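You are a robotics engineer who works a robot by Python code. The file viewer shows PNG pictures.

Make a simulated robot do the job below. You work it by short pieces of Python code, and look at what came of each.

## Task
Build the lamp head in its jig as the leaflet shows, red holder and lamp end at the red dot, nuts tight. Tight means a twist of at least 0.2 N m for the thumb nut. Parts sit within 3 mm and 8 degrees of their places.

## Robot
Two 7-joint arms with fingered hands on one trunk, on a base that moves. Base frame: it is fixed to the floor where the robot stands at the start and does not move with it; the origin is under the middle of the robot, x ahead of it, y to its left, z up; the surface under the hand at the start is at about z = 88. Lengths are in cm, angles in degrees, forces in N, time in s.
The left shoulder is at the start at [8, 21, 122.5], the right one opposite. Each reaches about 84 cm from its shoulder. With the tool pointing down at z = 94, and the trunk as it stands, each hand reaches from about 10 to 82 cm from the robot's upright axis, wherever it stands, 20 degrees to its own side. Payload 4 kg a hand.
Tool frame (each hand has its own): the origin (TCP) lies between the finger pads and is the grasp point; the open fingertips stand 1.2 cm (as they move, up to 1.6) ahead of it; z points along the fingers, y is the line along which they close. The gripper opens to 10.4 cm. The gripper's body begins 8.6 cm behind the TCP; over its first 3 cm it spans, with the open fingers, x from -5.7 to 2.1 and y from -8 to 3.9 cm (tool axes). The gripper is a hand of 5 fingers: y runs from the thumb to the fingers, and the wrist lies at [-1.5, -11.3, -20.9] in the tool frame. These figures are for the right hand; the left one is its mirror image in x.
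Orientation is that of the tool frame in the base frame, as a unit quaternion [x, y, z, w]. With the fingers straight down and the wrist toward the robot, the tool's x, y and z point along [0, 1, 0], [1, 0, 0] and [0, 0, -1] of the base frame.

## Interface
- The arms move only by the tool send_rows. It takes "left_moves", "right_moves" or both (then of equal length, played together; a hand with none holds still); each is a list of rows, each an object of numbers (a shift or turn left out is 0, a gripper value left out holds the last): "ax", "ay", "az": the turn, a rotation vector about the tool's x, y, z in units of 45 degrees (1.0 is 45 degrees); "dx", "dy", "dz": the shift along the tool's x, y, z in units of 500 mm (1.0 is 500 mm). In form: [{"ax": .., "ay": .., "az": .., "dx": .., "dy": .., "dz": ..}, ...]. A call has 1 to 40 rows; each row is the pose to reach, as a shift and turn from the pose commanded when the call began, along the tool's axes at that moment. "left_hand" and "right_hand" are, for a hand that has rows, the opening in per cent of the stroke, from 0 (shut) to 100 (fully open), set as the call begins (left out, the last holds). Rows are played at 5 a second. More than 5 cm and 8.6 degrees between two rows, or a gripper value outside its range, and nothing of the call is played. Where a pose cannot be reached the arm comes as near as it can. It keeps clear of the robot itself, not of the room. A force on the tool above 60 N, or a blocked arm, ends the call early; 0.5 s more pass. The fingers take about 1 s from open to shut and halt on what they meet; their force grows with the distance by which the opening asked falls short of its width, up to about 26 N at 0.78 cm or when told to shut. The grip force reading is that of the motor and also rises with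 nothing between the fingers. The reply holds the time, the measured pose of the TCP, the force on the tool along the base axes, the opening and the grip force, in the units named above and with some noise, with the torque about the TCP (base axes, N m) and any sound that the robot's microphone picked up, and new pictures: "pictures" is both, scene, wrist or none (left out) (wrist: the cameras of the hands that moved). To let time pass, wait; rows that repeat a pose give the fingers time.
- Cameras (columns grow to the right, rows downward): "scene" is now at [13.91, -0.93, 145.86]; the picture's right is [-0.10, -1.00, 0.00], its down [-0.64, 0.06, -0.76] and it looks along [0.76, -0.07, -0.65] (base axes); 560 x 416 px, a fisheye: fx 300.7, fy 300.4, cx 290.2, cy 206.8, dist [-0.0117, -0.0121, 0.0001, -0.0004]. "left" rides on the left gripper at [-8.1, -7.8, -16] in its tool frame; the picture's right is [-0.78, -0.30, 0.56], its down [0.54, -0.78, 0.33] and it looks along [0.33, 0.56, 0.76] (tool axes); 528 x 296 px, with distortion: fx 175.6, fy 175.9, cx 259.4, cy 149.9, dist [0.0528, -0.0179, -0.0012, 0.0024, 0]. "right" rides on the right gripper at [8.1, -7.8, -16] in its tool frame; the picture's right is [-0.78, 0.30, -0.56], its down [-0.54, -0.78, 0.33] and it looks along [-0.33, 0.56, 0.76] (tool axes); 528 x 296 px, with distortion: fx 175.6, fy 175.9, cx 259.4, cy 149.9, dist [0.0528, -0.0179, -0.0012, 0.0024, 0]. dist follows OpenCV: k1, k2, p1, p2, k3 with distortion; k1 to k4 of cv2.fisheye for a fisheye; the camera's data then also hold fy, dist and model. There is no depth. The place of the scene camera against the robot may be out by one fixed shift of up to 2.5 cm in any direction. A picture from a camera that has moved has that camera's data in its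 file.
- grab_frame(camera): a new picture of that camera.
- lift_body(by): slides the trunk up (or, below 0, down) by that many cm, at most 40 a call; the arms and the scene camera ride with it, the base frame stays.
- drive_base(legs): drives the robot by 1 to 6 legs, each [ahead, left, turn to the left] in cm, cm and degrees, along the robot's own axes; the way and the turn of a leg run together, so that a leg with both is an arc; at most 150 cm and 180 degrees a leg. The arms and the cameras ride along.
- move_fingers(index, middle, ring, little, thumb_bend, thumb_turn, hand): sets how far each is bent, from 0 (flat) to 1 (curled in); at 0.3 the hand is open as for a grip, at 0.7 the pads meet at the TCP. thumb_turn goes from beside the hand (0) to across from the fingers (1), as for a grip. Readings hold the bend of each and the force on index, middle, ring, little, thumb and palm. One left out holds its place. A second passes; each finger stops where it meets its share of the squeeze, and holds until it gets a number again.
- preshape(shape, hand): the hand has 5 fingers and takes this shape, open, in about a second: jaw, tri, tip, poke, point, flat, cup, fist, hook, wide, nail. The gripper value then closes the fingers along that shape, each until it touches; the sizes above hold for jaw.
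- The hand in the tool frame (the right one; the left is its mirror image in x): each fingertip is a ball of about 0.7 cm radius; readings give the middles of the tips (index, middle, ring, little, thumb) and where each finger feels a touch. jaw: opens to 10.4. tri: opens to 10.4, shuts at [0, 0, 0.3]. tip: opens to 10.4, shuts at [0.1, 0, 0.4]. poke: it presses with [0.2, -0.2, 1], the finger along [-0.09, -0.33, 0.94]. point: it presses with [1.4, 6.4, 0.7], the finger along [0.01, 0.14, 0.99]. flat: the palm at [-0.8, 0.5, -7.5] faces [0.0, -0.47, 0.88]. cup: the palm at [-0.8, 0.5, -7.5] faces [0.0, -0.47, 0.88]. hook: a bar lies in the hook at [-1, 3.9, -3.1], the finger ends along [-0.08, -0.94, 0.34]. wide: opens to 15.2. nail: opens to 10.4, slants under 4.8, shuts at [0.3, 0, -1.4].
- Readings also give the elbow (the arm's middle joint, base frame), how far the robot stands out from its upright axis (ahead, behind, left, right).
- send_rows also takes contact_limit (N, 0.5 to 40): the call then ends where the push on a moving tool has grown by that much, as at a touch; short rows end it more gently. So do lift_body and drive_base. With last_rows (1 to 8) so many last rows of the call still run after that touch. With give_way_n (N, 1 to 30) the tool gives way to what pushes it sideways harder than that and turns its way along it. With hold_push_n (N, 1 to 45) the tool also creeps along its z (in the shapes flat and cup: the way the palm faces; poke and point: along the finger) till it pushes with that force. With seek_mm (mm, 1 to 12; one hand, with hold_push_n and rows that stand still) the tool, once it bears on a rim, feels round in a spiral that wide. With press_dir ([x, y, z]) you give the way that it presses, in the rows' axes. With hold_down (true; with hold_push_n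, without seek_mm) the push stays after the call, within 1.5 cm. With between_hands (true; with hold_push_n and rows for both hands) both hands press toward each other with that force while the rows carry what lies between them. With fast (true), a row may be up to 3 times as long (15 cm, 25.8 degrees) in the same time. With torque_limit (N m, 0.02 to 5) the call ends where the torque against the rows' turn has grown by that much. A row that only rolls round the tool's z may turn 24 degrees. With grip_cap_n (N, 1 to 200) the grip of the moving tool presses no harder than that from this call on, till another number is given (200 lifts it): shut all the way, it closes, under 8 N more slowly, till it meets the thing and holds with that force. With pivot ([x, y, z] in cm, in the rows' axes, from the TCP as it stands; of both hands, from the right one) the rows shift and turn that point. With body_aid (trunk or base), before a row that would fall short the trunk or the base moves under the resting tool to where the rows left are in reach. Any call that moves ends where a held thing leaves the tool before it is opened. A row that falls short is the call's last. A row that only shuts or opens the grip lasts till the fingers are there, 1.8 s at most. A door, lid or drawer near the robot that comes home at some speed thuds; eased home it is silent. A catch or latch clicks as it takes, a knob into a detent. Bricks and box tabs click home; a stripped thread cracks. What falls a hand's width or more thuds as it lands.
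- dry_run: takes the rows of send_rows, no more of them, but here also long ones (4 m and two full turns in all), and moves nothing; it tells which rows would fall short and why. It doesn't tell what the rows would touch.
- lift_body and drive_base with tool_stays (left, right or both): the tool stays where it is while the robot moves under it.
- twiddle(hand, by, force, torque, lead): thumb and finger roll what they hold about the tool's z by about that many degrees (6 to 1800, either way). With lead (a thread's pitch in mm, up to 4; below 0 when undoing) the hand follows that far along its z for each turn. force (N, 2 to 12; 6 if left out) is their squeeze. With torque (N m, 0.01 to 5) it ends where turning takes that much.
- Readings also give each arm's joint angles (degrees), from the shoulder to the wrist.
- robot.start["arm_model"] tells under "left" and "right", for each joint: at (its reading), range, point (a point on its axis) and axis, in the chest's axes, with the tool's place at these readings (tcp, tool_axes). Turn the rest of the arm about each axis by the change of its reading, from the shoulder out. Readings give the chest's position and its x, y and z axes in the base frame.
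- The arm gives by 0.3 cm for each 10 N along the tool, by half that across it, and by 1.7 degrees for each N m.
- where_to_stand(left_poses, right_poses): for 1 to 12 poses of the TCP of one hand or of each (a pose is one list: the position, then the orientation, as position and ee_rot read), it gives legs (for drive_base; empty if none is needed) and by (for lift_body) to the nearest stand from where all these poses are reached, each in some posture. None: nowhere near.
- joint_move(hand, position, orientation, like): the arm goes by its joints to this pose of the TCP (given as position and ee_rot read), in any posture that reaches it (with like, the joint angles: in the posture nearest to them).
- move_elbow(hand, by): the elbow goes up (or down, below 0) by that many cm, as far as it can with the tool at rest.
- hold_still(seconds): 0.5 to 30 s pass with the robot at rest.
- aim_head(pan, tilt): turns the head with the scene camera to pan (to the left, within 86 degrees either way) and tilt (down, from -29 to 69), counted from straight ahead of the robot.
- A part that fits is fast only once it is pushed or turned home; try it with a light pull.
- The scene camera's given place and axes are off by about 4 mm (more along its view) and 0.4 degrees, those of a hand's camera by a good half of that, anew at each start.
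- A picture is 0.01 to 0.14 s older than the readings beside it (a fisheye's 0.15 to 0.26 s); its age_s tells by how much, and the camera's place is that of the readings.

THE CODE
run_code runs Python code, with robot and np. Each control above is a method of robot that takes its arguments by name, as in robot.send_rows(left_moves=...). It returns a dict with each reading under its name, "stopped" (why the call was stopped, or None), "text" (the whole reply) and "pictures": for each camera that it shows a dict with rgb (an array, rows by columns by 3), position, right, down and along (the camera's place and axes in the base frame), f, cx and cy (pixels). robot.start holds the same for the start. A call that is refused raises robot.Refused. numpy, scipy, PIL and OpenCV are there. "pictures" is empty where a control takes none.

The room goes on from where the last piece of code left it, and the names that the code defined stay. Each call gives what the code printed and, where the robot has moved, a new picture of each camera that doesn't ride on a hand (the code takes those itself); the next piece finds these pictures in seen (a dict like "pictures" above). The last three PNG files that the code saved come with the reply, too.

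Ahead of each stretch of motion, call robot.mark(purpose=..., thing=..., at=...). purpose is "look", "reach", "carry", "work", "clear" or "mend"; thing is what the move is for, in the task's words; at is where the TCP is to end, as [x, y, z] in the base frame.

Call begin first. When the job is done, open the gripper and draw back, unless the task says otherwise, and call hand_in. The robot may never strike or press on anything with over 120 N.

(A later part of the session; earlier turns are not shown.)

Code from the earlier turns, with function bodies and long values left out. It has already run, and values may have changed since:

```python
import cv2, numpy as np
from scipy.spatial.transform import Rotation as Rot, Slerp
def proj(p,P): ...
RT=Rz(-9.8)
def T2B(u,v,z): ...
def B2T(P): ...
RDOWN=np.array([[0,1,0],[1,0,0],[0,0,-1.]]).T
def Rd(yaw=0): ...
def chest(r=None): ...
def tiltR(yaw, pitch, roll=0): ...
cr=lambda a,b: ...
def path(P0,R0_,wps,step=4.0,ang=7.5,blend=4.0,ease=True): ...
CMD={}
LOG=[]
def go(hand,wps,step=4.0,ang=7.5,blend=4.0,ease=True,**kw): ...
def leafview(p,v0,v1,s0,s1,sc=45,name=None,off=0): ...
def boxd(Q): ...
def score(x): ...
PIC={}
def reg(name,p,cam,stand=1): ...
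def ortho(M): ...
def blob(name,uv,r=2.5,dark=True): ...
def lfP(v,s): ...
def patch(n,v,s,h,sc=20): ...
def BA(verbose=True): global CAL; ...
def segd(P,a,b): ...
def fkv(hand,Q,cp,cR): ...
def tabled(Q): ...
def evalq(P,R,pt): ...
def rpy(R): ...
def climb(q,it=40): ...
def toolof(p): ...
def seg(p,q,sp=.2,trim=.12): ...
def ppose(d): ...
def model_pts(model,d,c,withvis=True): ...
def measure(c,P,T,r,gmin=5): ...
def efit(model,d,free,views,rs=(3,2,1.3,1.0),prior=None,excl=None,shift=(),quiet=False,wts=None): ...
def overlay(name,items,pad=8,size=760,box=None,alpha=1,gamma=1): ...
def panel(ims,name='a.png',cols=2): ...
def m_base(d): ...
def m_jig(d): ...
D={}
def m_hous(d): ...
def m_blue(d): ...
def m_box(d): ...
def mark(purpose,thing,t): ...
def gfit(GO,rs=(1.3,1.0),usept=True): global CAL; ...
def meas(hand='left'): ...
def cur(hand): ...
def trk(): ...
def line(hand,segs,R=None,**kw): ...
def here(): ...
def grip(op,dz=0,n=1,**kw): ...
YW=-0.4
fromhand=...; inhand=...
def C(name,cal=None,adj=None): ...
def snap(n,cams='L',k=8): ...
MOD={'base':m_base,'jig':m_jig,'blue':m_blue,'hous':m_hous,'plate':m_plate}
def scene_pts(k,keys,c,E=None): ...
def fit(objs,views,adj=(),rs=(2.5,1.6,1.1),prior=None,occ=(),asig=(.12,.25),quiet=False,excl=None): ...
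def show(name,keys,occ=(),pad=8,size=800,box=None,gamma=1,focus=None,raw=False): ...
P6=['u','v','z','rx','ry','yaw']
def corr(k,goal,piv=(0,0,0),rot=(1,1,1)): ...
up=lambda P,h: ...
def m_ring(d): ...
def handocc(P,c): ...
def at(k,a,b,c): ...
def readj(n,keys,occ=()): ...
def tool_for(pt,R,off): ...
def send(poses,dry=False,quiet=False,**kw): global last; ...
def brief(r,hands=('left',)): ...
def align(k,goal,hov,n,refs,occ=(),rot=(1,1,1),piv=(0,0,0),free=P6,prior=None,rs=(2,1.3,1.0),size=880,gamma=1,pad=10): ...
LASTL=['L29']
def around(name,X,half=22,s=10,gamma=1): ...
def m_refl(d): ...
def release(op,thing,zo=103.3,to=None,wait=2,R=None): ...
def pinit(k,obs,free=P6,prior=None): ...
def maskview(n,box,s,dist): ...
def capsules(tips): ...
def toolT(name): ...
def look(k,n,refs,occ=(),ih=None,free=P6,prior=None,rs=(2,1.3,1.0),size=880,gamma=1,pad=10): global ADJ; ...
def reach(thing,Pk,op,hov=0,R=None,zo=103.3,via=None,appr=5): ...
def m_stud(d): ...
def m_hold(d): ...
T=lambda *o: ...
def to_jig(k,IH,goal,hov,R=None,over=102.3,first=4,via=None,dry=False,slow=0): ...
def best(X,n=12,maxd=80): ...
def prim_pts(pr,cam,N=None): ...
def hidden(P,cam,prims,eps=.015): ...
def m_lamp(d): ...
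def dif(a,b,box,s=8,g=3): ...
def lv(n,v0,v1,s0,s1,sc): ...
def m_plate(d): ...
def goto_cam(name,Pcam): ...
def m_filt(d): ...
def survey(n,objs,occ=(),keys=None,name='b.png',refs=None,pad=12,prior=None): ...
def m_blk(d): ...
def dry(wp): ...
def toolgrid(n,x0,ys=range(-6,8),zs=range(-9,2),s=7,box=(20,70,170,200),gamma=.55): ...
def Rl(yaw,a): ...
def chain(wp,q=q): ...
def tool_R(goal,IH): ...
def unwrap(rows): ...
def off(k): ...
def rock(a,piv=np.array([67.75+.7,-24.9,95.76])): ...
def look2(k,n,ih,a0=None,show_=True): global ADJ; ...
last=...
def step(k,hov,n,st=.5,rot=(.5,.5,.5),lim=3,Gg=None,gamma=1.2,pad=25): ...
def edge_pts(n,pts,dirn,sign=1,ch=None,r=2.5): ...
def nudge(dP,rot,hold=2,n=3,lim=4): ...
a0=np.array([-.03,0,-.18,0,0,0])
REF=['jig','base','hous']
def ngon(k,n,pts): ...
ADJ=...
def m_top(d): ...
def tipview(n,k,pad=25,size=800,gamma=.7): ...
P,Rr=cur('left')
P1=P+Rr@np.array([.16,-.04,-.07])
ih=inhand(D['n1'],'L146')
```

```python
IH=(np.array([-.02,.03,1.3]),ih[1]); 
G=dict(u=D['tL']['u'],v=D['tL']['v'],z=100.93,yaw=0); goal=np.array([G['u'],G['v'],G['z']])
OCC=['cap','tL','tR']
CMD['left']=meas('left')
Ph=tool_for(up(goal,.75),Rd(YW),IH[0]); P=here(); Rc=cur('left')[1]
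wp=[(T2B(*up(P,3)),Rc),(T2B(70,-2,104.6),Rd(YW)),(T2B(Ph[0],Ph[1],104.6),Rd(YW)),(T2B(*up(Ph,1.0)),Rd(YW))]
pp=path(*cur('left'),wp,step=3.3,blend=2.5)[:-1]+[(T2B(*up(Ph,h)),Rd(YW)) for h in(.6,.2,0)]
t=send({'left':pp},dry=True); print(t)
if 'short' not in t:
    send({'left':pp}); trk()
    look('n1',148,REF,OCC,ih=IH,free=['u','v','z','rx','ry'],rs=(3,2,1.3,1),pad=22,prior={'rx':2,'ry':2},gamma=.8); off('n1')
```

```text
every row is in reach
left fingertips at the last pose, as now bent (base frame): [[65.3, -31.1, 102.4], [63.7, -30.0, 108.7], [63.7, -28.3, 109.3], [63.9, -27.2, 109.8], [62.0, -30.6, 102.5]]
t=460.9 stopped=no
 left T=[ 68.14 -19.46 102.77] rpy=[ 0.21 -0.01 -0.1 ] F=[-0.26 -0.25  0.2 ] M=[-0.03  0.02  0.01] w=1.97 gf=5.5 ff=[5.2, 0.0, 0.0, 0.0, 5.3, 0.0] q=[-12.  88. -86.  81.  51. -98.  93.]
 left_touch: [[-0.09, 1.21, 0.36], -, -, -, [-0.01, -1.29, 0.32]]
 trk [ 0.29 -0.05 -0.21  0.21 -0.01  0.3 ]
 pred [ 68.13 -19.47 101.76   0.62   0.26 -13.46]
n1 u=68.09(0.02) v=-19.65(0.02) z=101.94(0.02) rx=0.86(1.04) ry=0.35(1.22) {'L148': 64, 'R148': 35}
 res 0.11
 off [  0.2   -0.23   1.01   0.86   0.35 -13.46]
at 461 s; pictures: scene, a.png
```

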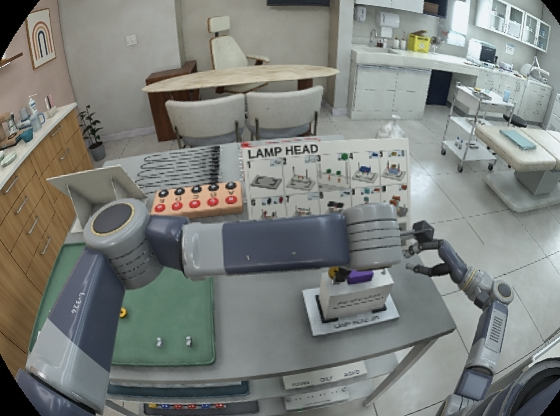

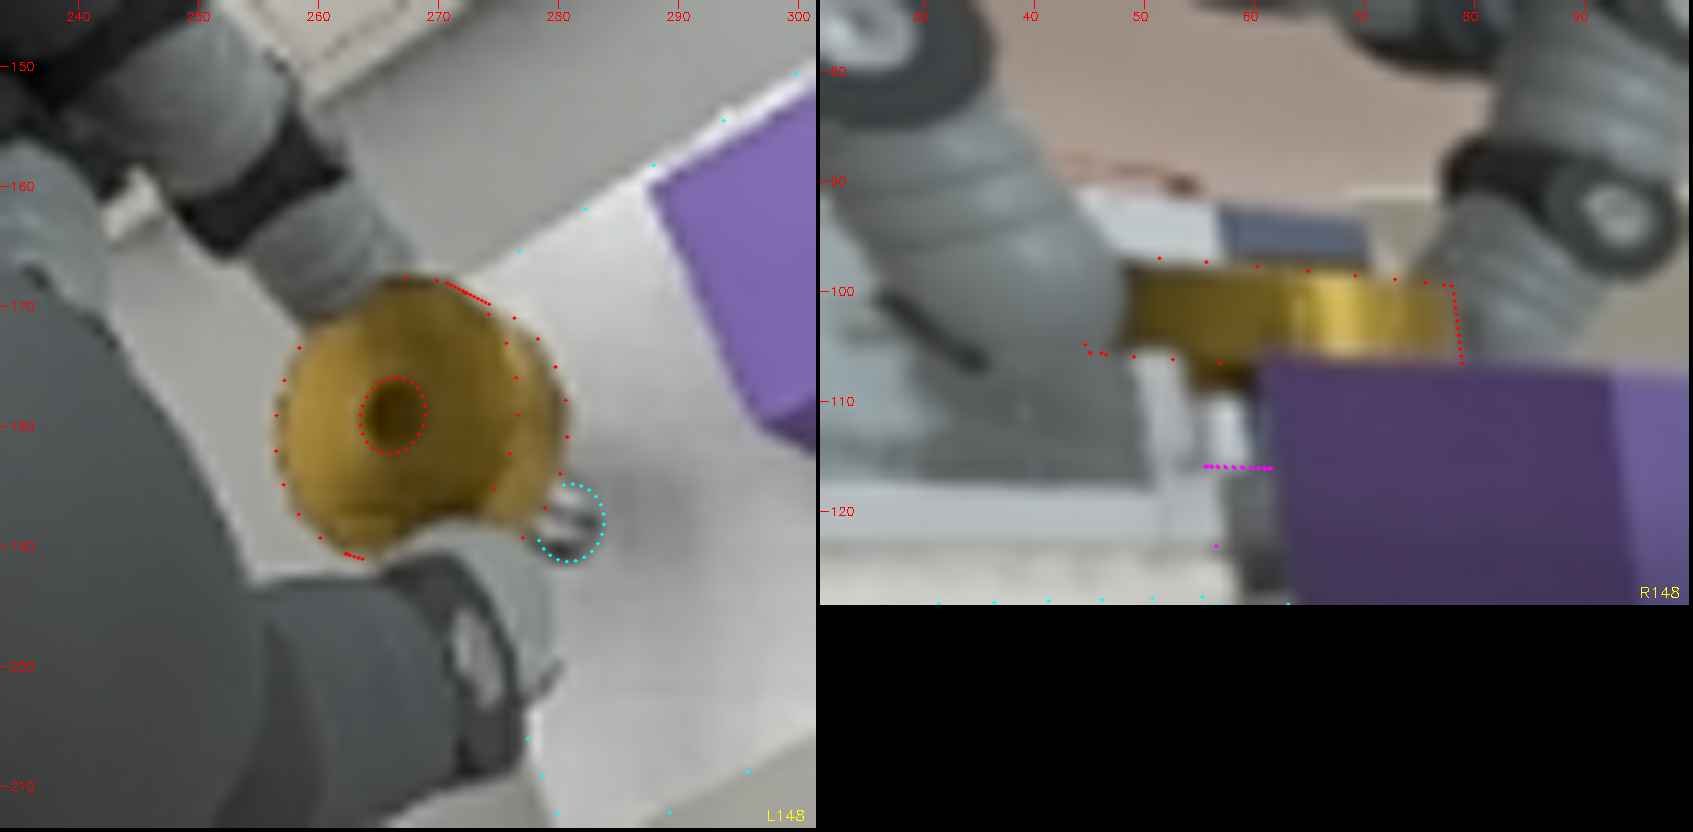

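```python
def m_nut(d): return [('cyl',0,0,d['hc'],d['h'],d['R']),('cyl',0,0,0,d['hc'],d['rc']),('circ',0,0,d['h'],d['r'])]
MOD['n1']=m_nut; MOD['n2']=m_nut
top=D['n1']['z']+D['n1']['h']; D['n1'].update(h=1.1,hc=.35,rc=.6,z=top-1.1,yaw=0)
fit({'n1':['u','v','z','h','hc','rc','R','rx','ry']},['L148','R148'],occ=REF+OCC,rs=(2,1.3,1,1),prior={'rx':1.5,'ry':1.5,'h':.1,'hc':.1,'rc':.1,'R':.03})
print(inhand(D['n1'],'L148')[0], toolT('L148')[0]); off('n1')
panel([show(f'{c}148',['n1','tL'],occ=['cap'],pad=10,size=900,gamma=.7) for c in 'LR'])
```

```text
n1 u=68.10(0.02) v=-19.66(0.02) z=101.60(0.03) h=1.24(0.04) hc=0.43(0.04) rc=0.69(0.02) R=1.27(0.01) rx=0.31(0.79) ry=-0.74(0.88) {'L148': 62, 'R148': 69}
 res 0.14
[-0.21  0.    1.46] [ 68.1  -19.46 103.06]
 off [ 0.22 -0.24  0.67  0.31 -0.74  0.  ]
at 461 s; pictures: a.png
```

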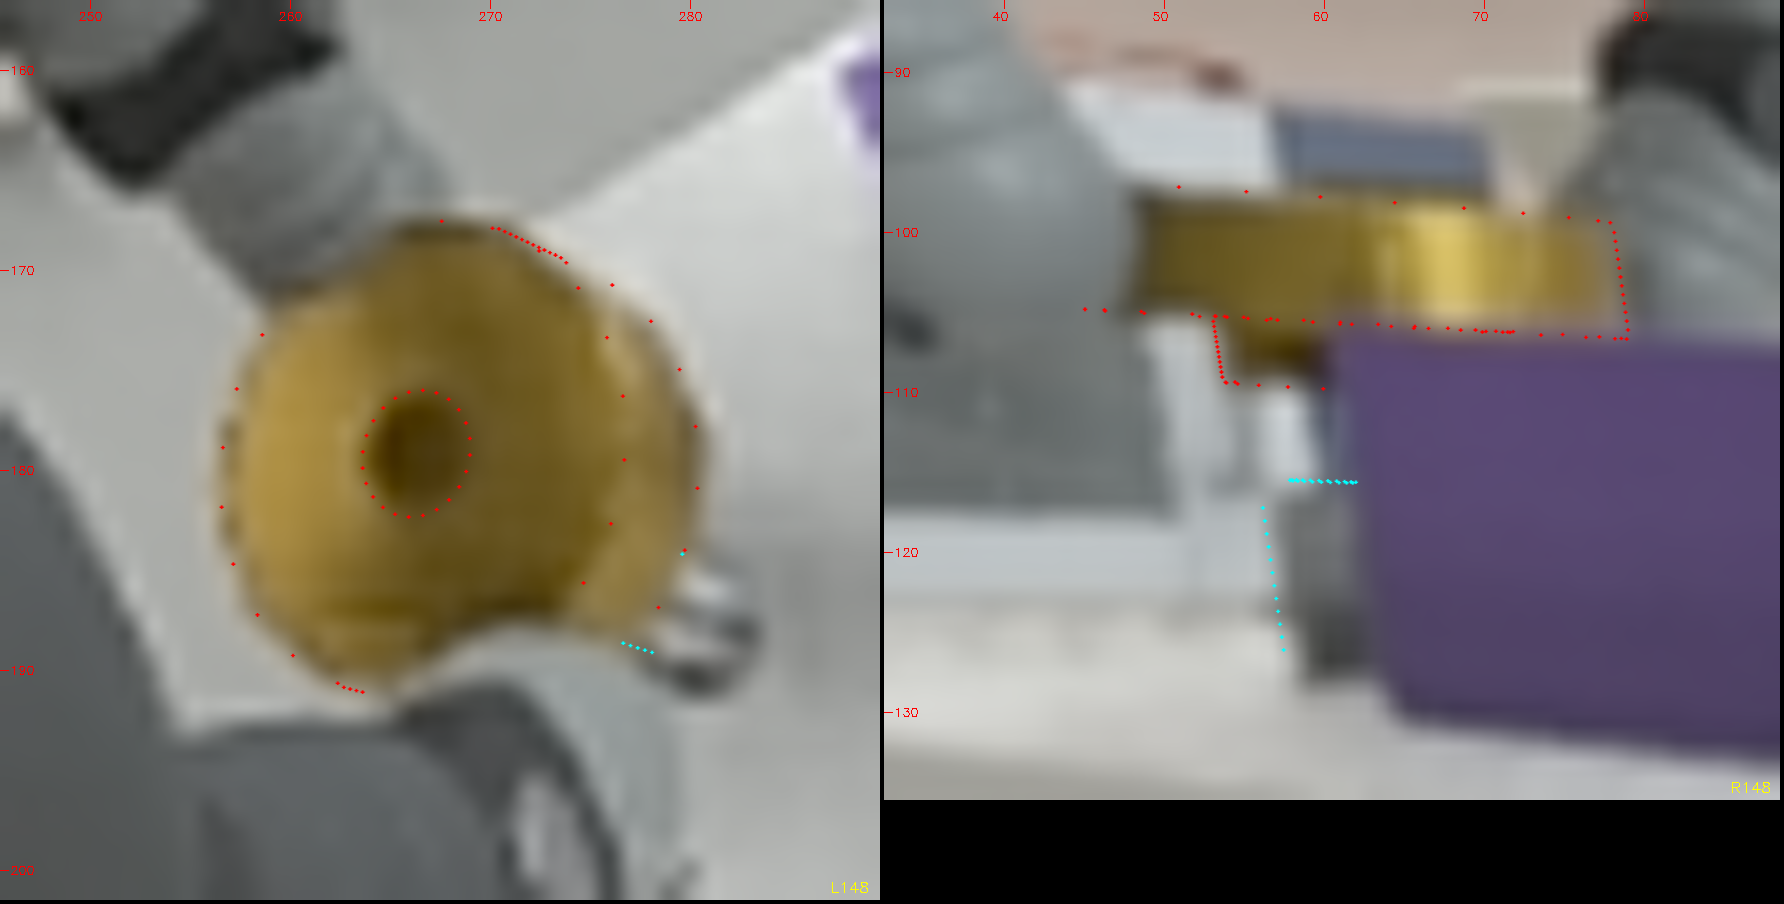

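```python
def nlook(k,n,ih=None):
    global ADJ
    if ih is None: ih=inhand(D[k],LASTL[0])
    snap(n,'LR',10); D[k]=fromhand(D[k],ih,f'L{n}'); readj(n,REF,[k]+list(OCC)); ADJ={c:PIC[f'{c}{n}']['adj'] for c in 'LR'}; LASTL[0]=f'L{n}'
    D[k]=fromhand(D[k],ih,f'L{n}'); D[k].update(yaw=0,rx=0,ry=0); print(' pred',np.array([D[k][p] for p in P6]))
    for c in 'LR': PIC[f'{c}{n}']['hand']=(*toolT(f'L{n}'),PIC[f'L{n}']['hand'][2])
    fit({k:['u','v','z','rx','ry']},[f'L{n}',f'R{n}'],occ=REF+OCC,rs=(2.5,1.6,1.2,1),prior={'rx':2,'ry':2}); off(k)
    panel([show(f'{c}{n}',[k,ST],occ=['cap'],pad=14,size=880,gamma=.7) for c in 'LR'])
ST='tL'
ih=inhand(D['n1'],'L148'); e=np.array([G['u']-D['n1']['u'],G['v']-D['n1']['v'],0]); P=here()
line('left',[(P+e*[.8,.8,0]+[0,0,-.2],.15),(P+e*[.8,.8,0]+[0,0,-.42],.12)],contact_limit=2)
nlook('n1',149,ih)
```

```text
t=462.3 stopped=no
 left T=[ 68.02 -19.21 102.55] rpy=[ 0.28  0.08 -0.03] F=[ 0.46 -0.33 -0.5 ] M=[ 0.03  0.01 -0.02] w=1.97 gf=6.2 ff=[5.2, 0.1, 0.0, 0.1, 5.2, 0.1] q=[-12.  88. -86.  82.  50. -98.  94.]
 left_touch: [[-0.12, 1.2, 0.3], -, -, -, [0.03, -1.2, 0.23]]
 trk [ 0.34  0.   -0.01  0.28  0.08  0.37]
 pred [ 67.91 -19.46 101.23   0.     0.     0.  ]
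n1 u=67.90(0.02) v=-19.45(0.02) z=101.24(0.01) rx=1.08(0.90) ry=-1.07(0.97) {'L149': 64, 'R149': 54}
 res 0.17
 off [ 0.02 -0.03  0.31  1.08 -1.07  0.  ]
at 462 s; pictures: scene, a.png
```

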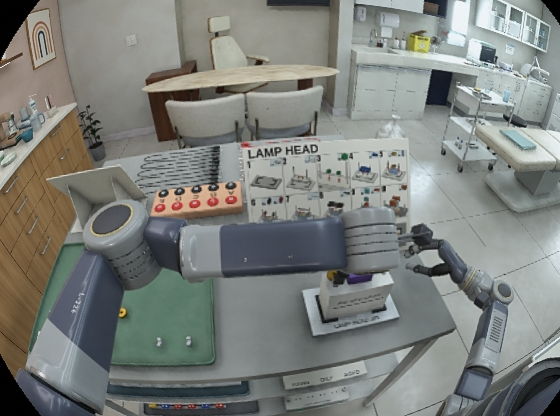

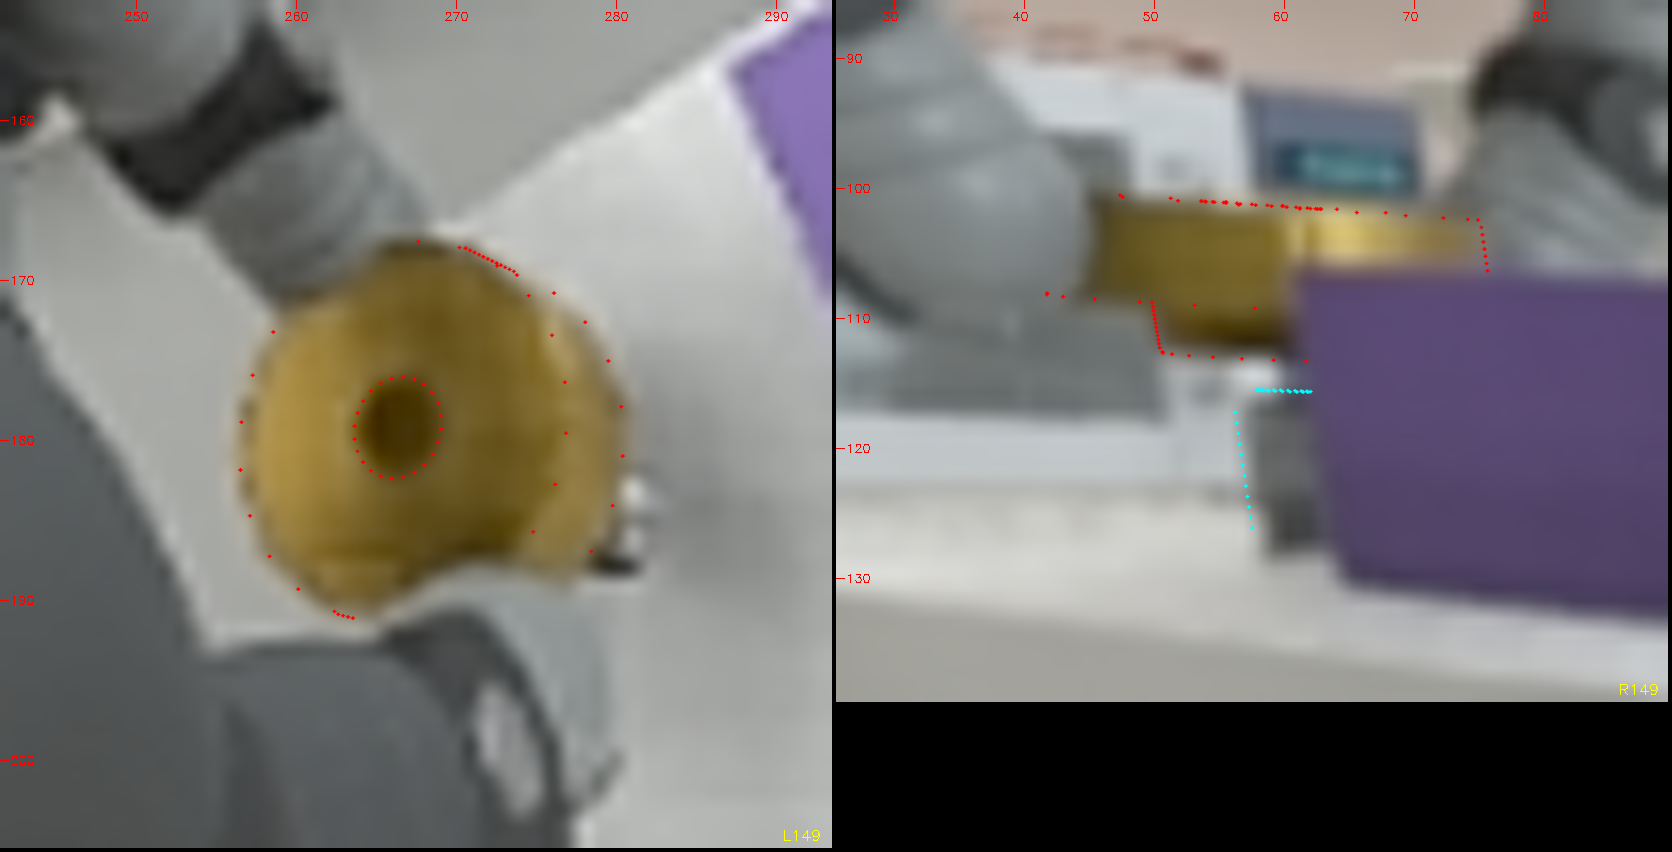

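```python
P=here(); mark('work','thumb nut',up(P,-1.65))
line('left',[(P+[0,.02,-.9],.07)],contact_limit=2)
nlook('n1',150)
```

```text
t=465.1 stopped=no
 left T=[ 67.97 -19.17 101.52] rpy=[ 0.21  0.06 -0.19] F=[-0.3  -0.05 -0.5 ] M=[-0.   -0.03 -0.01] w=1.95 gf=6.4 ff=[5.5, 0.0, 0.1, 0.0, 5.5, 0.0] q=[-12.  87. -87.  82.  50. -97.  95.]
 left_touch: [[-0.01, 1.22, 0.44], -, -, -, [0.09, -1.22, 0.36]]
 trk [ 0.29  0.03 -0.14  0.21  0.06  0.21]
 pred [ 67.85 -19.4  100.39   0.     0.     0.  ]
n1 u=67.90(0.02) v=-19.33(0.02) z=100.31(0.01) rx=0.04(0.93) ry=0.21(0.87) {'L150': 61, 'R150': 39}
 res 0.12
 off [ 0.02  0.1  -0.62  0.04  0.21  0.  ]
at 465 s; pictures: scene, a.png
```

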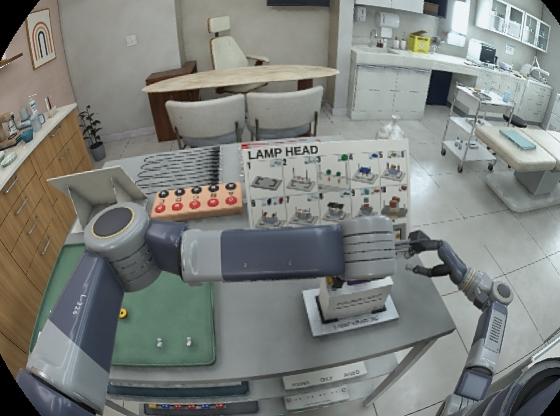

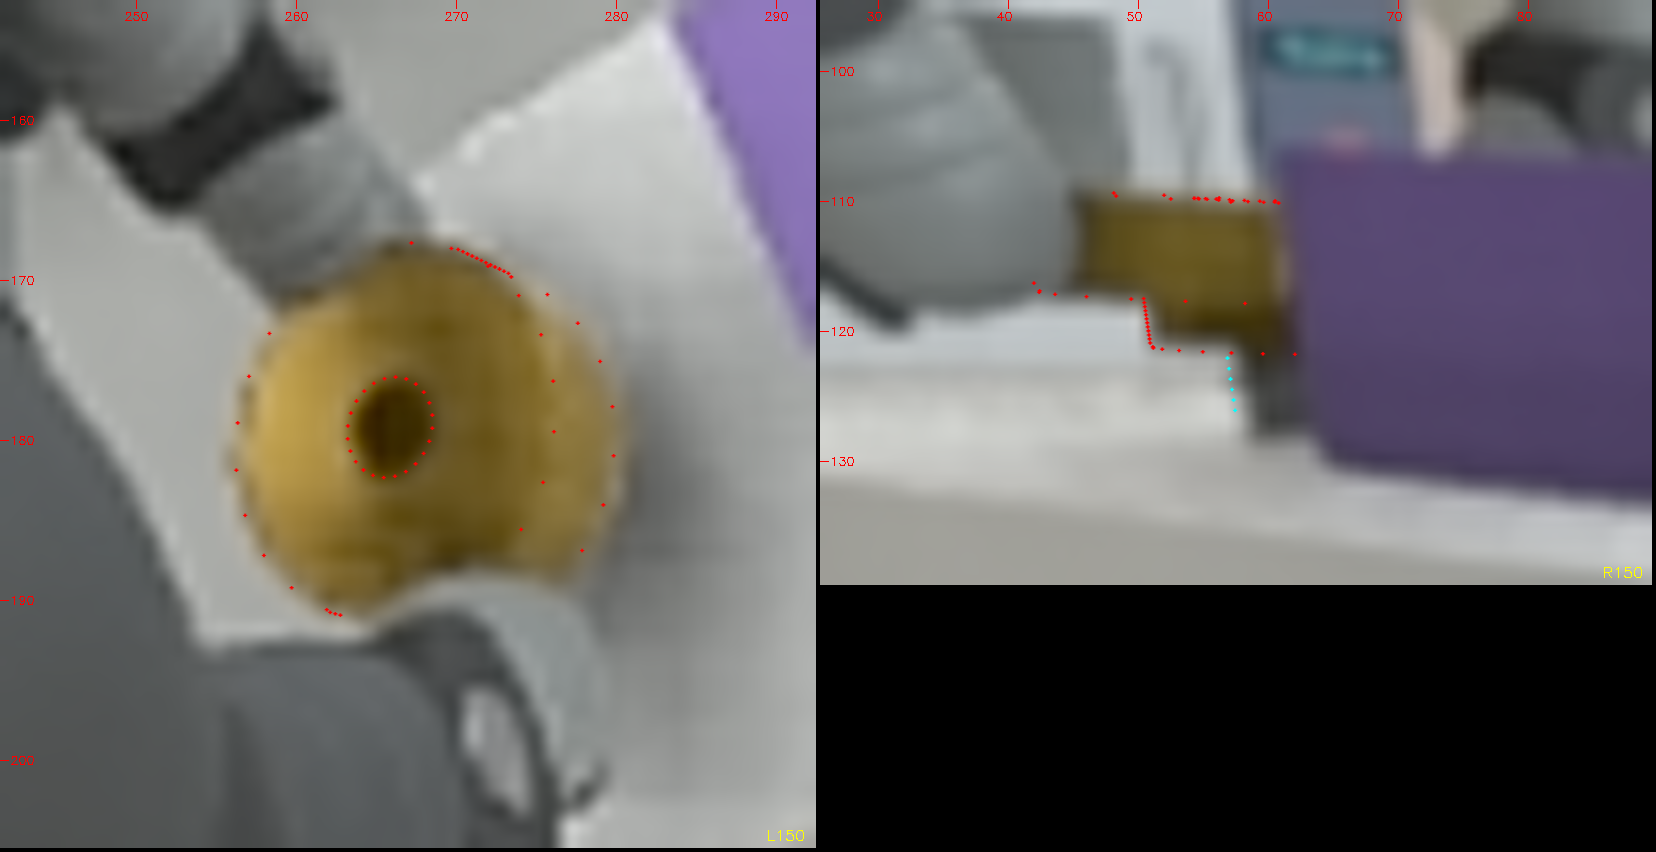

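```python
P=here()
line('left',[(P+[0,-.05,-.7],.07)],contact_limit=2)
nlook('n1',151)
```

```text
t=467.1 stopped=stopped in row 8 (left hand): the force on the tool changed by as much
 left T=[ 67.98 -19.21 101.11] rpy=[0.24 0.03 0.01] F=[-0.47 -0.79 -0.4 ] M=[ 0.01  0.01 -0.01] w=1.91 gf=5.7 ff=[5.6, 0.0, 0.0, 0.1, 6.0, 0.1] q=[-12.  87. -88.  82.  49. -96.  95.]
 left_touch: [[-0.03, 1.19, 0.36], -, -, -, [0.03, -1.24, 0.31]]
 trk [ 0.3   0.03 -0.    0.24  0.03  0.41]
 pred [ 67.9  -19.34  99.96   0.     0.     0.  ]
n1 u=67.93(0.02) v=-19.35(0.03) z=99.89(0.01) rx=-0.65(0.93) ry=0.22(0.96) {'L151': 55, 'R151': 40}
 res 0.13
 off [ 0.05  0.07 -1.04 -0.65  0.22  0.  ]
at 467 s; pictures: scene, a.png
```

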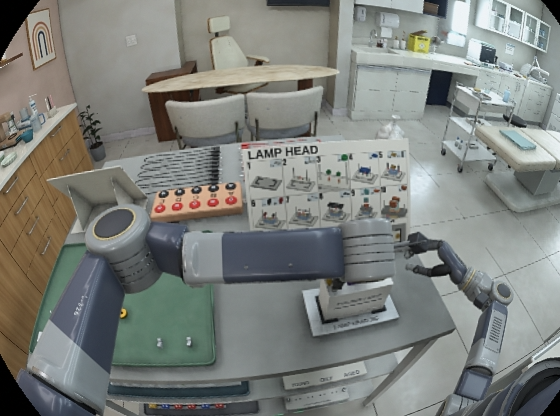

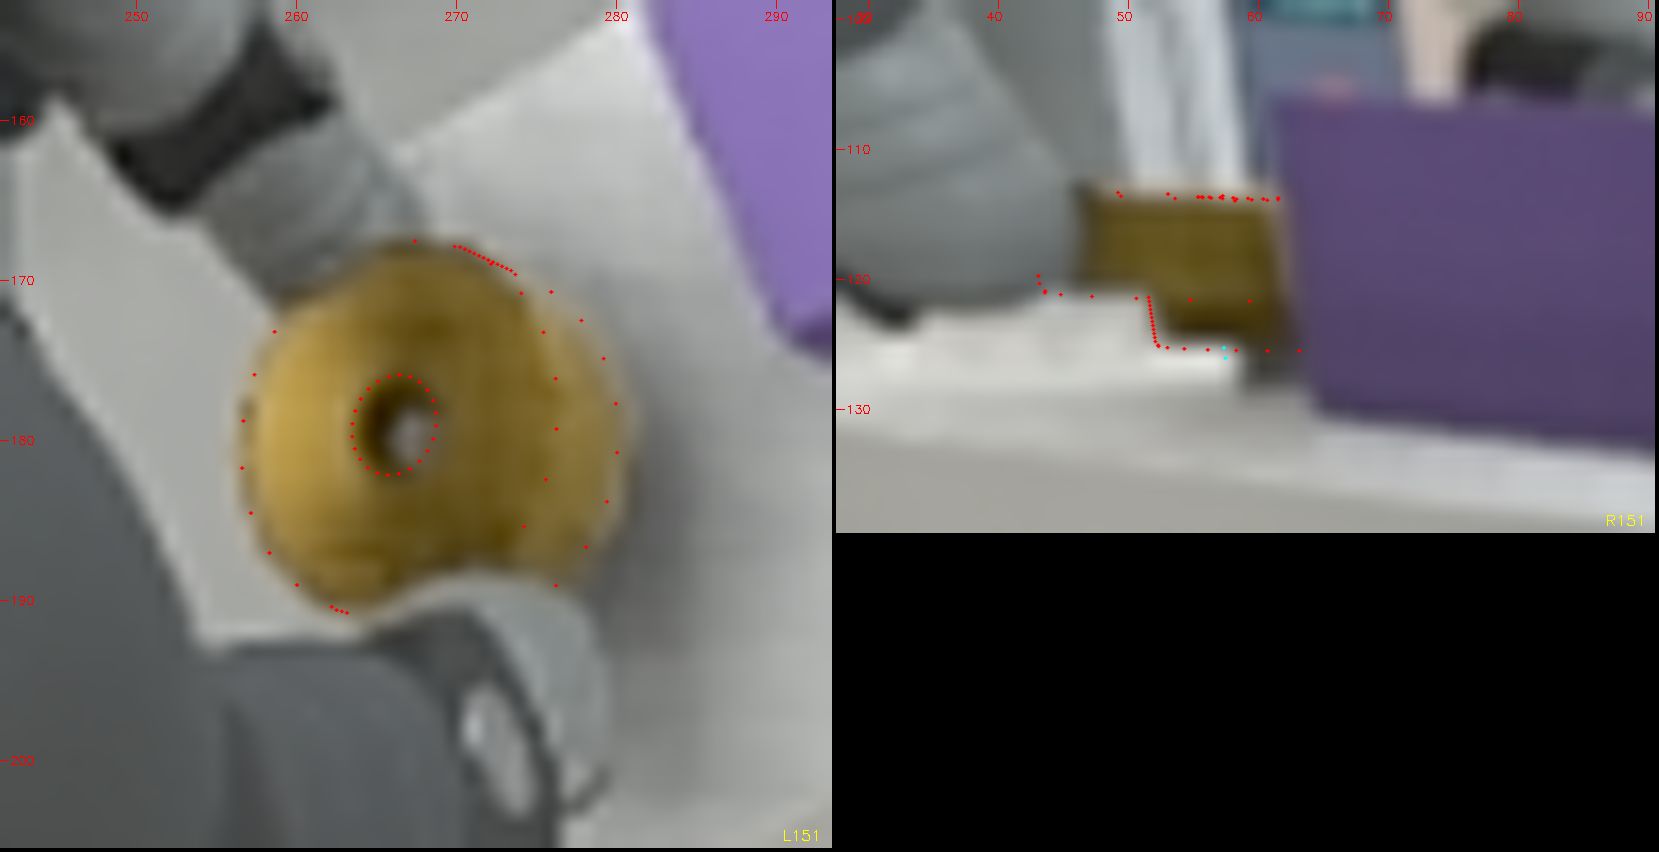

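```python
import copy
grip(17,n=1,grip_cap_n=200)
def tw(**kw):
    global last
    r=robot.twiddle(hand='left',**kw); LOG.append(r); last=r; CMD['left']=meas('left')
    known=set(LOG[-5].keys())-{'stopped','heard'}
    print({k:v for k,v in r.items() if k not in known and k!='pictures'})
    print('t',r['t'],'T',B2T(np.array(r['left_position'])).round(2),'F',r['left_ft_force'],'M',r['left_ft_torque'],'w',r['left_grip_width'],'gf',r['left_grip_force'],'q',r['left_joint angles'],r['left_fingertips'])
    print(' rpy',Rot.from_matrix(RT.T@meas('left')[1]@RDOWN.T).as_euler('xyz',degrees=True).round(1))
    return r
r=tw(by=1800,lead=1.0,force=6,torque=.3)
print(r['text'][:400])
def nsee(k,n):
    global ADJ
    snap(n,'LR',10); readj(n,REF,[k]+list(OCC)); ADJ={c:PIC[f'{c}{n}']['adj'] for c in 'LR'}; LASTL[0]=f'L{n}'
    D[k].update(rx=0,ry=0)
    for c in 'LR': PIC[f'{c}{n}']['hand']=(*toolT(f'L{n}'),PIC[f'L{n}']['hand'][2])
    fit({k:['u','v','z','rx','ry']},[f'L{n}',f'R{n}'],occ=REF+OCC,rs=(3.5,2.5,1.6,1.2,1),prior={'rx':2,'ry':2}); off(k)
    panel([show(f'{c}{n}',[k,ST],occ=['cap'],pad=20,size=880,gamma=.7) for c in 'LR'])
nsee('n1',152)
```

```text
t=467.6 stopped=no
 left T=[ 67.99 -19.18 101.12] rpy=[0.24 0.02 0.01] F=[ 0.12 -0.08  0.  ] M=[-0.    0.01 -0.02] w=1.95 gf=4.9 ff=[5.0, 0.1, 0.1, 0.0, 5.3, 0.0] q=[-12.  87. -88.  82.  49. -96.  95.]
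 left_mean force: [-0.61, -0.2, 0.32] | left_touch: [[-0.02, 1.15, 0.4], -, -, -, [0.05, -1.18, 0.25]]
 tips [[-0.01, 1.59, 0.41], [0.86, -0.24, -5.93], [2.48, -0.37, -6.51], [3.75, -0.51, -6.97], [0.07, -1.79, 0.27]]
{'stopped': None, 'fingers rolled': 1120.0, 'strokes': 30}
t 526.9 T [ 67.89 -19.27 100.95] F [0.4, 0.5, 0.4] M [0.0, 0.03, -0.02] w 2.18 gf 0.1 q [-11.5, 86.2, -87.7, 81.7, 49.1, -96.1, 95.0] [[-0.77, 1.89, 0.41], [0.83, -0.36, -5.07], [2.46, -0.55, -5.9], [3.75, -0.77, -6.48], [0.78, -2.0, 0.42]]
 rpy [ 0.2  0.1 -0. ]
t: 526.9
left_position: [63.62, -30.54, 100.95]
left_ee_rot: [0.765, 0.644, 0.001, -0.002]
left_ft_force: [0.4, 0.5, 0.4]
left_ft_torque: [0.0, 0.03, -0.02]
left_grip_width: 2.18
left_grip_force: 0.1
left_shape: tip
left_bend: [0.6, 0.95, 0.97, 0.98, 0.65, 1.0]
left_finger forces: [0.0, 0.0, 0.1, 0.0, 0.1, 0.0]
left_fingertips: [[-0.77, 1.89, 0.41], [0.83, -0.36, -5.07], [2.46, -0.55, -5.9], [3.75
n1 u=67.92(0.01) v=-19.36(0.03) z=99.50(0.02) rx=-1.00(1.04) ry=0.67(0.91) {'L152': 70, 'R152': 49}
 res 0.17
 off [ 0.03  0.07 -1.43 -1.    0.67  0.  ]
at 527 s; pictures: scene, a.png
```

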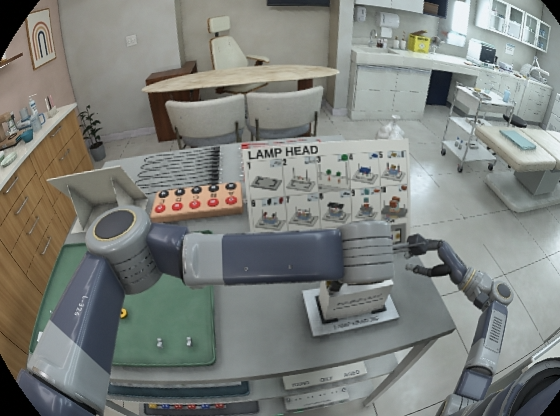

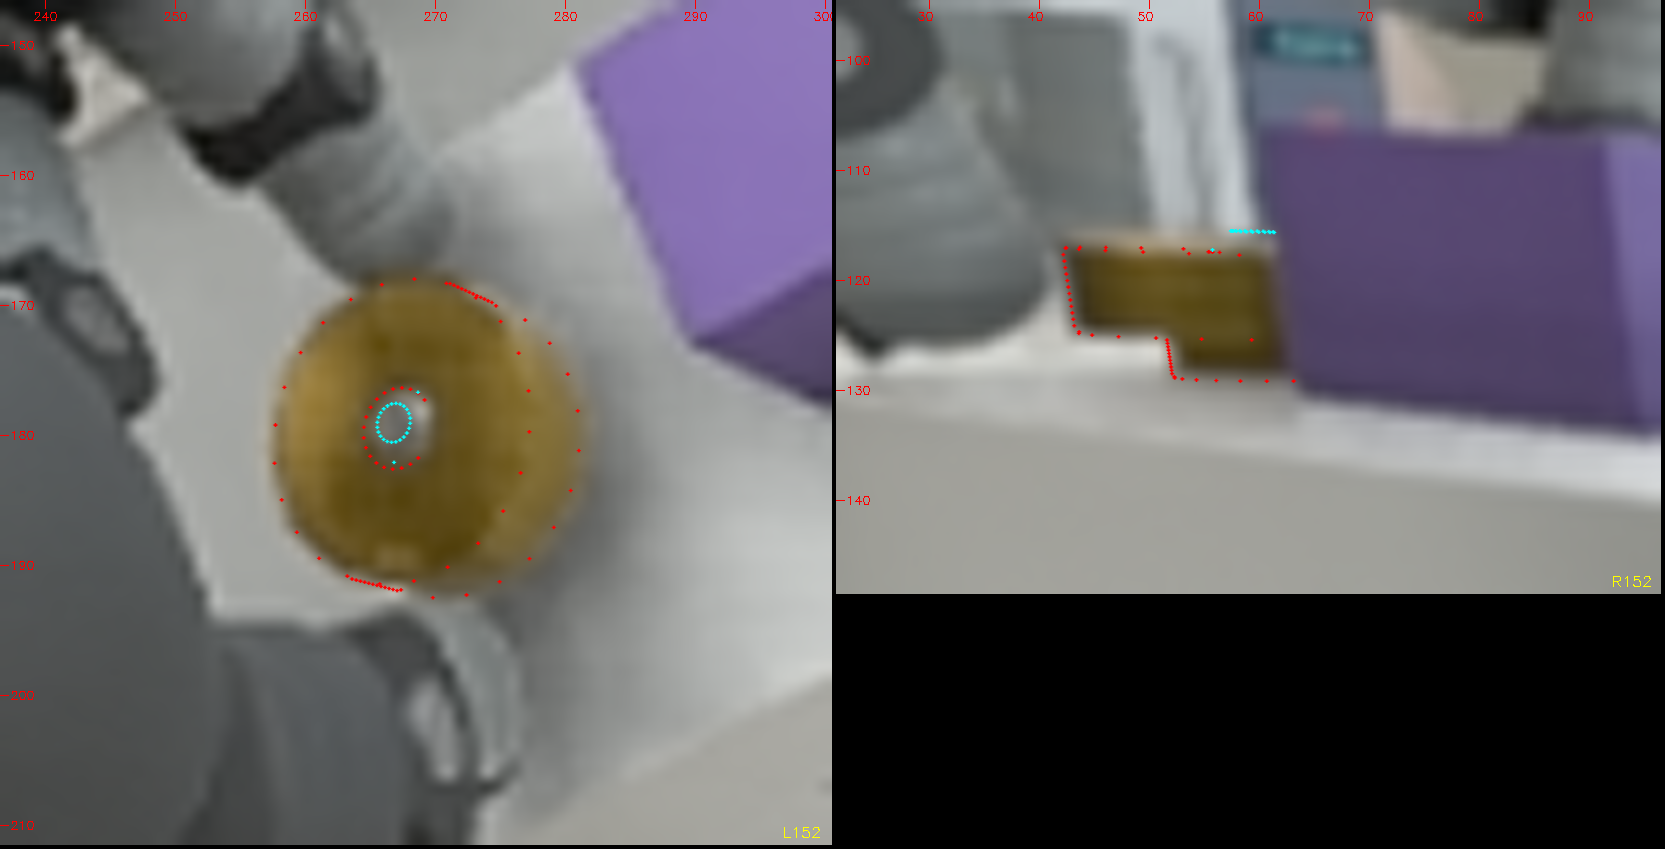

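```python
r=tw(by=540,lead=1.0,force=6,torque=.3)
print([l for l in r['text'].split('\n') if not l.startswith(('left_','right_'))])
nsee('n1',153)
```

```text
{'stopped': 'it has come off its thread and is still held', 'heard': 'pop', 'fingers rolled': 292.0, 'strokes': 9}
t 559.0 T [ 68.17 -19.39 101.48] F [2.1, -0.6, 1.5] M [0.04, -0.02, 0.02] w 1.96 gf 5.2 q [4.1, 79.1, -79.9, 89.4, 54.7, -70.9, 41.6] [[-0.12, 1.58, 0.46], [0.79, -0.23, -5.56], [2.52, -0.57, -6.23], [3.63, -0.7, -6.67], [-0.03, -1.68, 0.32]]
 rpy [ -0.2  -0.4 -48.4]
['t: 559.0', 'trunk travel left (down, up): [-60.4, 23.6]', 'robot x, y, heading: [22.82, -5.89, -14.3]', 'stands out: [56.8, 27.0, 30.6, 57.0]', 'chest position: [22.86, -6.41, 122.95]', 'chest axes: [[0.9684, -0.2492, -0.0027], [0.2492, 0.9684, 0.0012], [0.0024, -0.0018, 1.0]]', 'head pan, tilt: [-5.5, 40.2]', 'heard: pop', 'fingers rolled: 292.0', 'strokes: 9', 'stopped: it has come off its thread and is still held']
n1 u=67.88(0.01) v=-19.53(0.02) z=99.54(0.02) rx=-2.36(1.17) ry=-1.44(1.04) {'L153': 41, 'R153': 47}
 res 0.13
 off [-0.   -0.1  -1.39 -2.36 -1.44  0.  ]
at 559 s; pictures: scene, a.png
```

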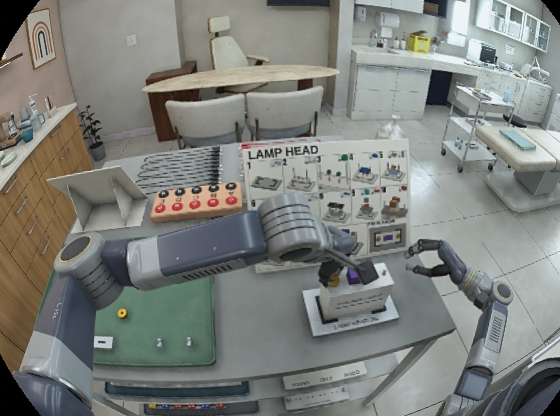

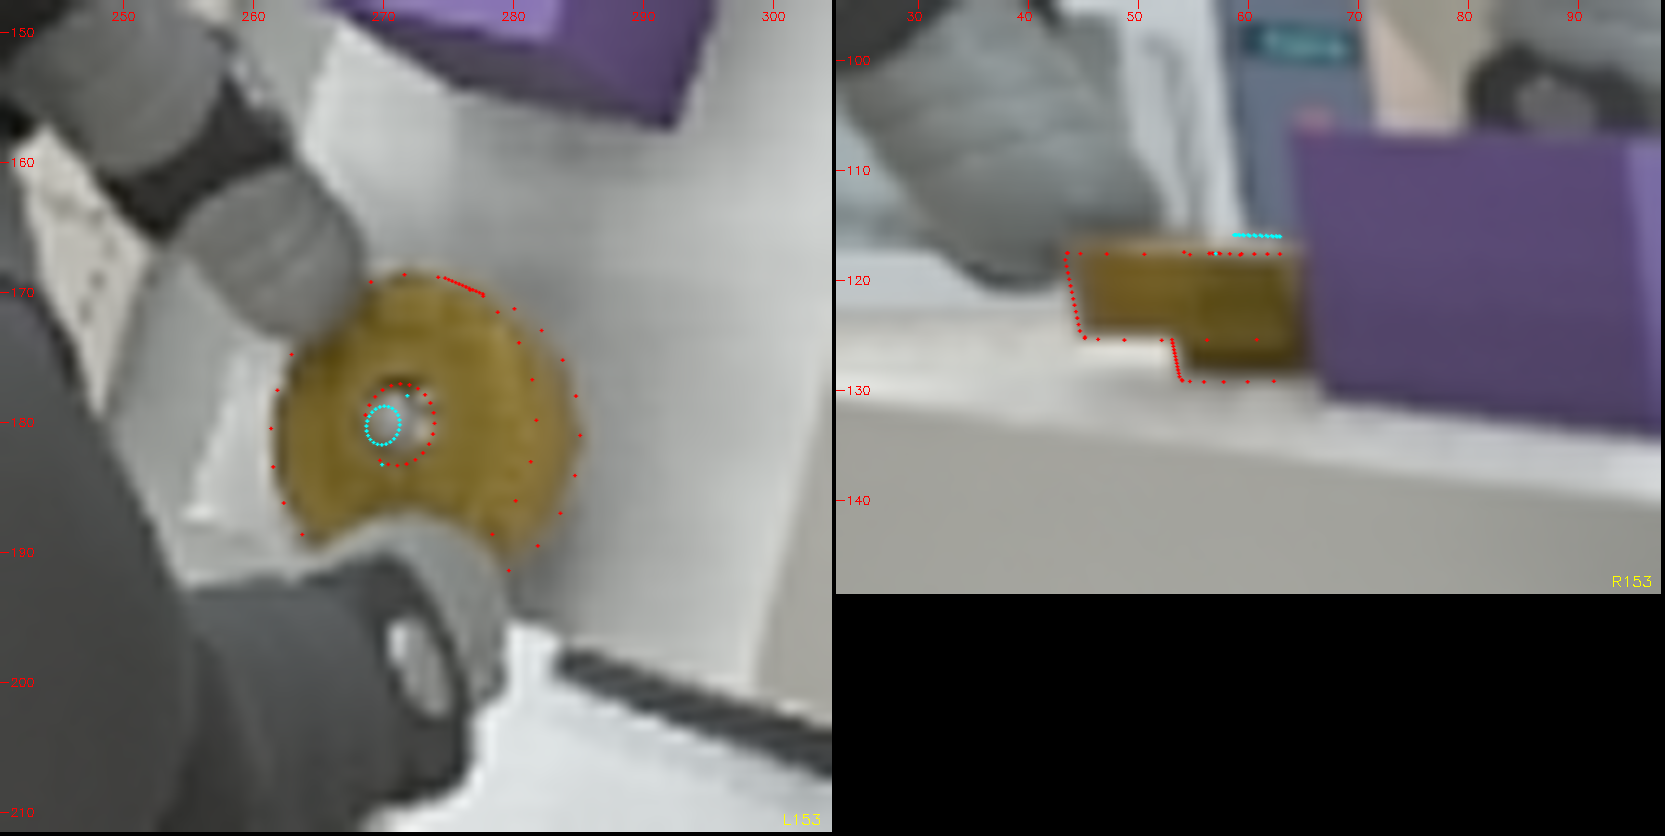

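```python
print(r['text'][:900])
D['cap0']=dict(D['cap']); h0=dict(D['hous'])
fit({'cap':P6,'hous':['u','v','z','yaw']},['L153','R153'],occ=['jig','base','n1'],rs=(3.5,2.5,1.6,1.1),prior={'rx':3,'ry':3})
print(D['cap0']); print(h0)
panel([around('R152',(67.7,-24,100),half=75,s=6,gamma=.8),around('R153',(67.7,-24,100),half=75,s=6,gamma=.8),around('L153',(67.7,-22,100),half=75,s=6,gamma=.8),show('L153',['cap','hous'],pad=30,focus=['cap'],size=900)])
```

```text
t: 559.0
left_position: [63.87, -30.71, 101.48]
left_ee_rot: [0.962, 0.273, 0.0, 0.002]
left_ft_force: [2.1, -0.6, 1.5]
left_ft_torque: [0.04, -0.02, 0.02]
left_grip_width: 1.96
left_grip_force: 5.2
left_shape: tip
left_bend: [0.62, 0.98, 1.0, 1.0, 0.62, 1.0]
left_finger forces: [4.5, 0.0, 0.1, 0.0, 3.7, 0.0]
left_fingertips: [[-0.12, 1.58, 0.46], [0.79, -0.23, -5.56], [2.52, -0.57, -6.23], [3.63, -0.7, -6.67], [-0.03, -1.68, 0.32]]
left_touch: [[-0.17, 1.16, 0.58], -, -, -, [-0.19, -1.3, 0.62]]
left_joint angles: [4.1, 79.1, -79.9, 89.4, 54.7, -70.9, 41.6]
left_elbow: [64.92, 9.02, 117.03]
right_position: [64.85, -52.63, 95.08]
right_ee_rot: [0.563, 0.651, 0.508, 0.023]
right_ft_force: [0.3, 0.1, -0.3]
right_ft_torque: [-0.02, -0.02, 0.0]
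right_grip_width: 0.97
right_grip_force: 0.0
right_shape: jaw
right_bend: [0.67, 0.66, 0.66, 0.66, 0.67, 1.0]
right_finger forces: [0.0, 0.0, 0.1, 0.1
cap u=67.86(0.02) v=-25.02(0.01) z=99.61(0.01) rx=0.50(0.25) ry=-0.62(0.44) yaw=-1.74(0.31) {'L153': 98, 'R153': 87}
hous u=67.80(0.01) v=-24.93(0.01) z=91.02(0.01) yaw=0.39(0.12) {'L153': 76, 'R153': 121}
 res 0.15
{'u': 67.82508374992317, 'v': -24.805809848620278, 'z': 99.6126443622239, 'yaw': -1.1038494302465023, 'rx': 0.5866972118926047, 'ry': -0.0846173791296847, 'A': 2.441379573015245, 'B': 4.818640612844363, 'h': 2.4037656209259963}
{'u': 67.78357660432108, 'v': -24.94049777230768, 'z': 91.01084940738875, 'yaw': 0.693208438014253, 'h': 8.509243466987211, 'A': 5.733391306896374, 'B': 13.452303719176099, 'a': 1.8568393090924313, 'b': 4.216031746492546, 'sb': 5.448151268717811, 'r': 0.38074257214796176, 'rx': 0.059148391259503934, 'ry': -0.060849073170948446}
at 559 s; pictures: a.png
```

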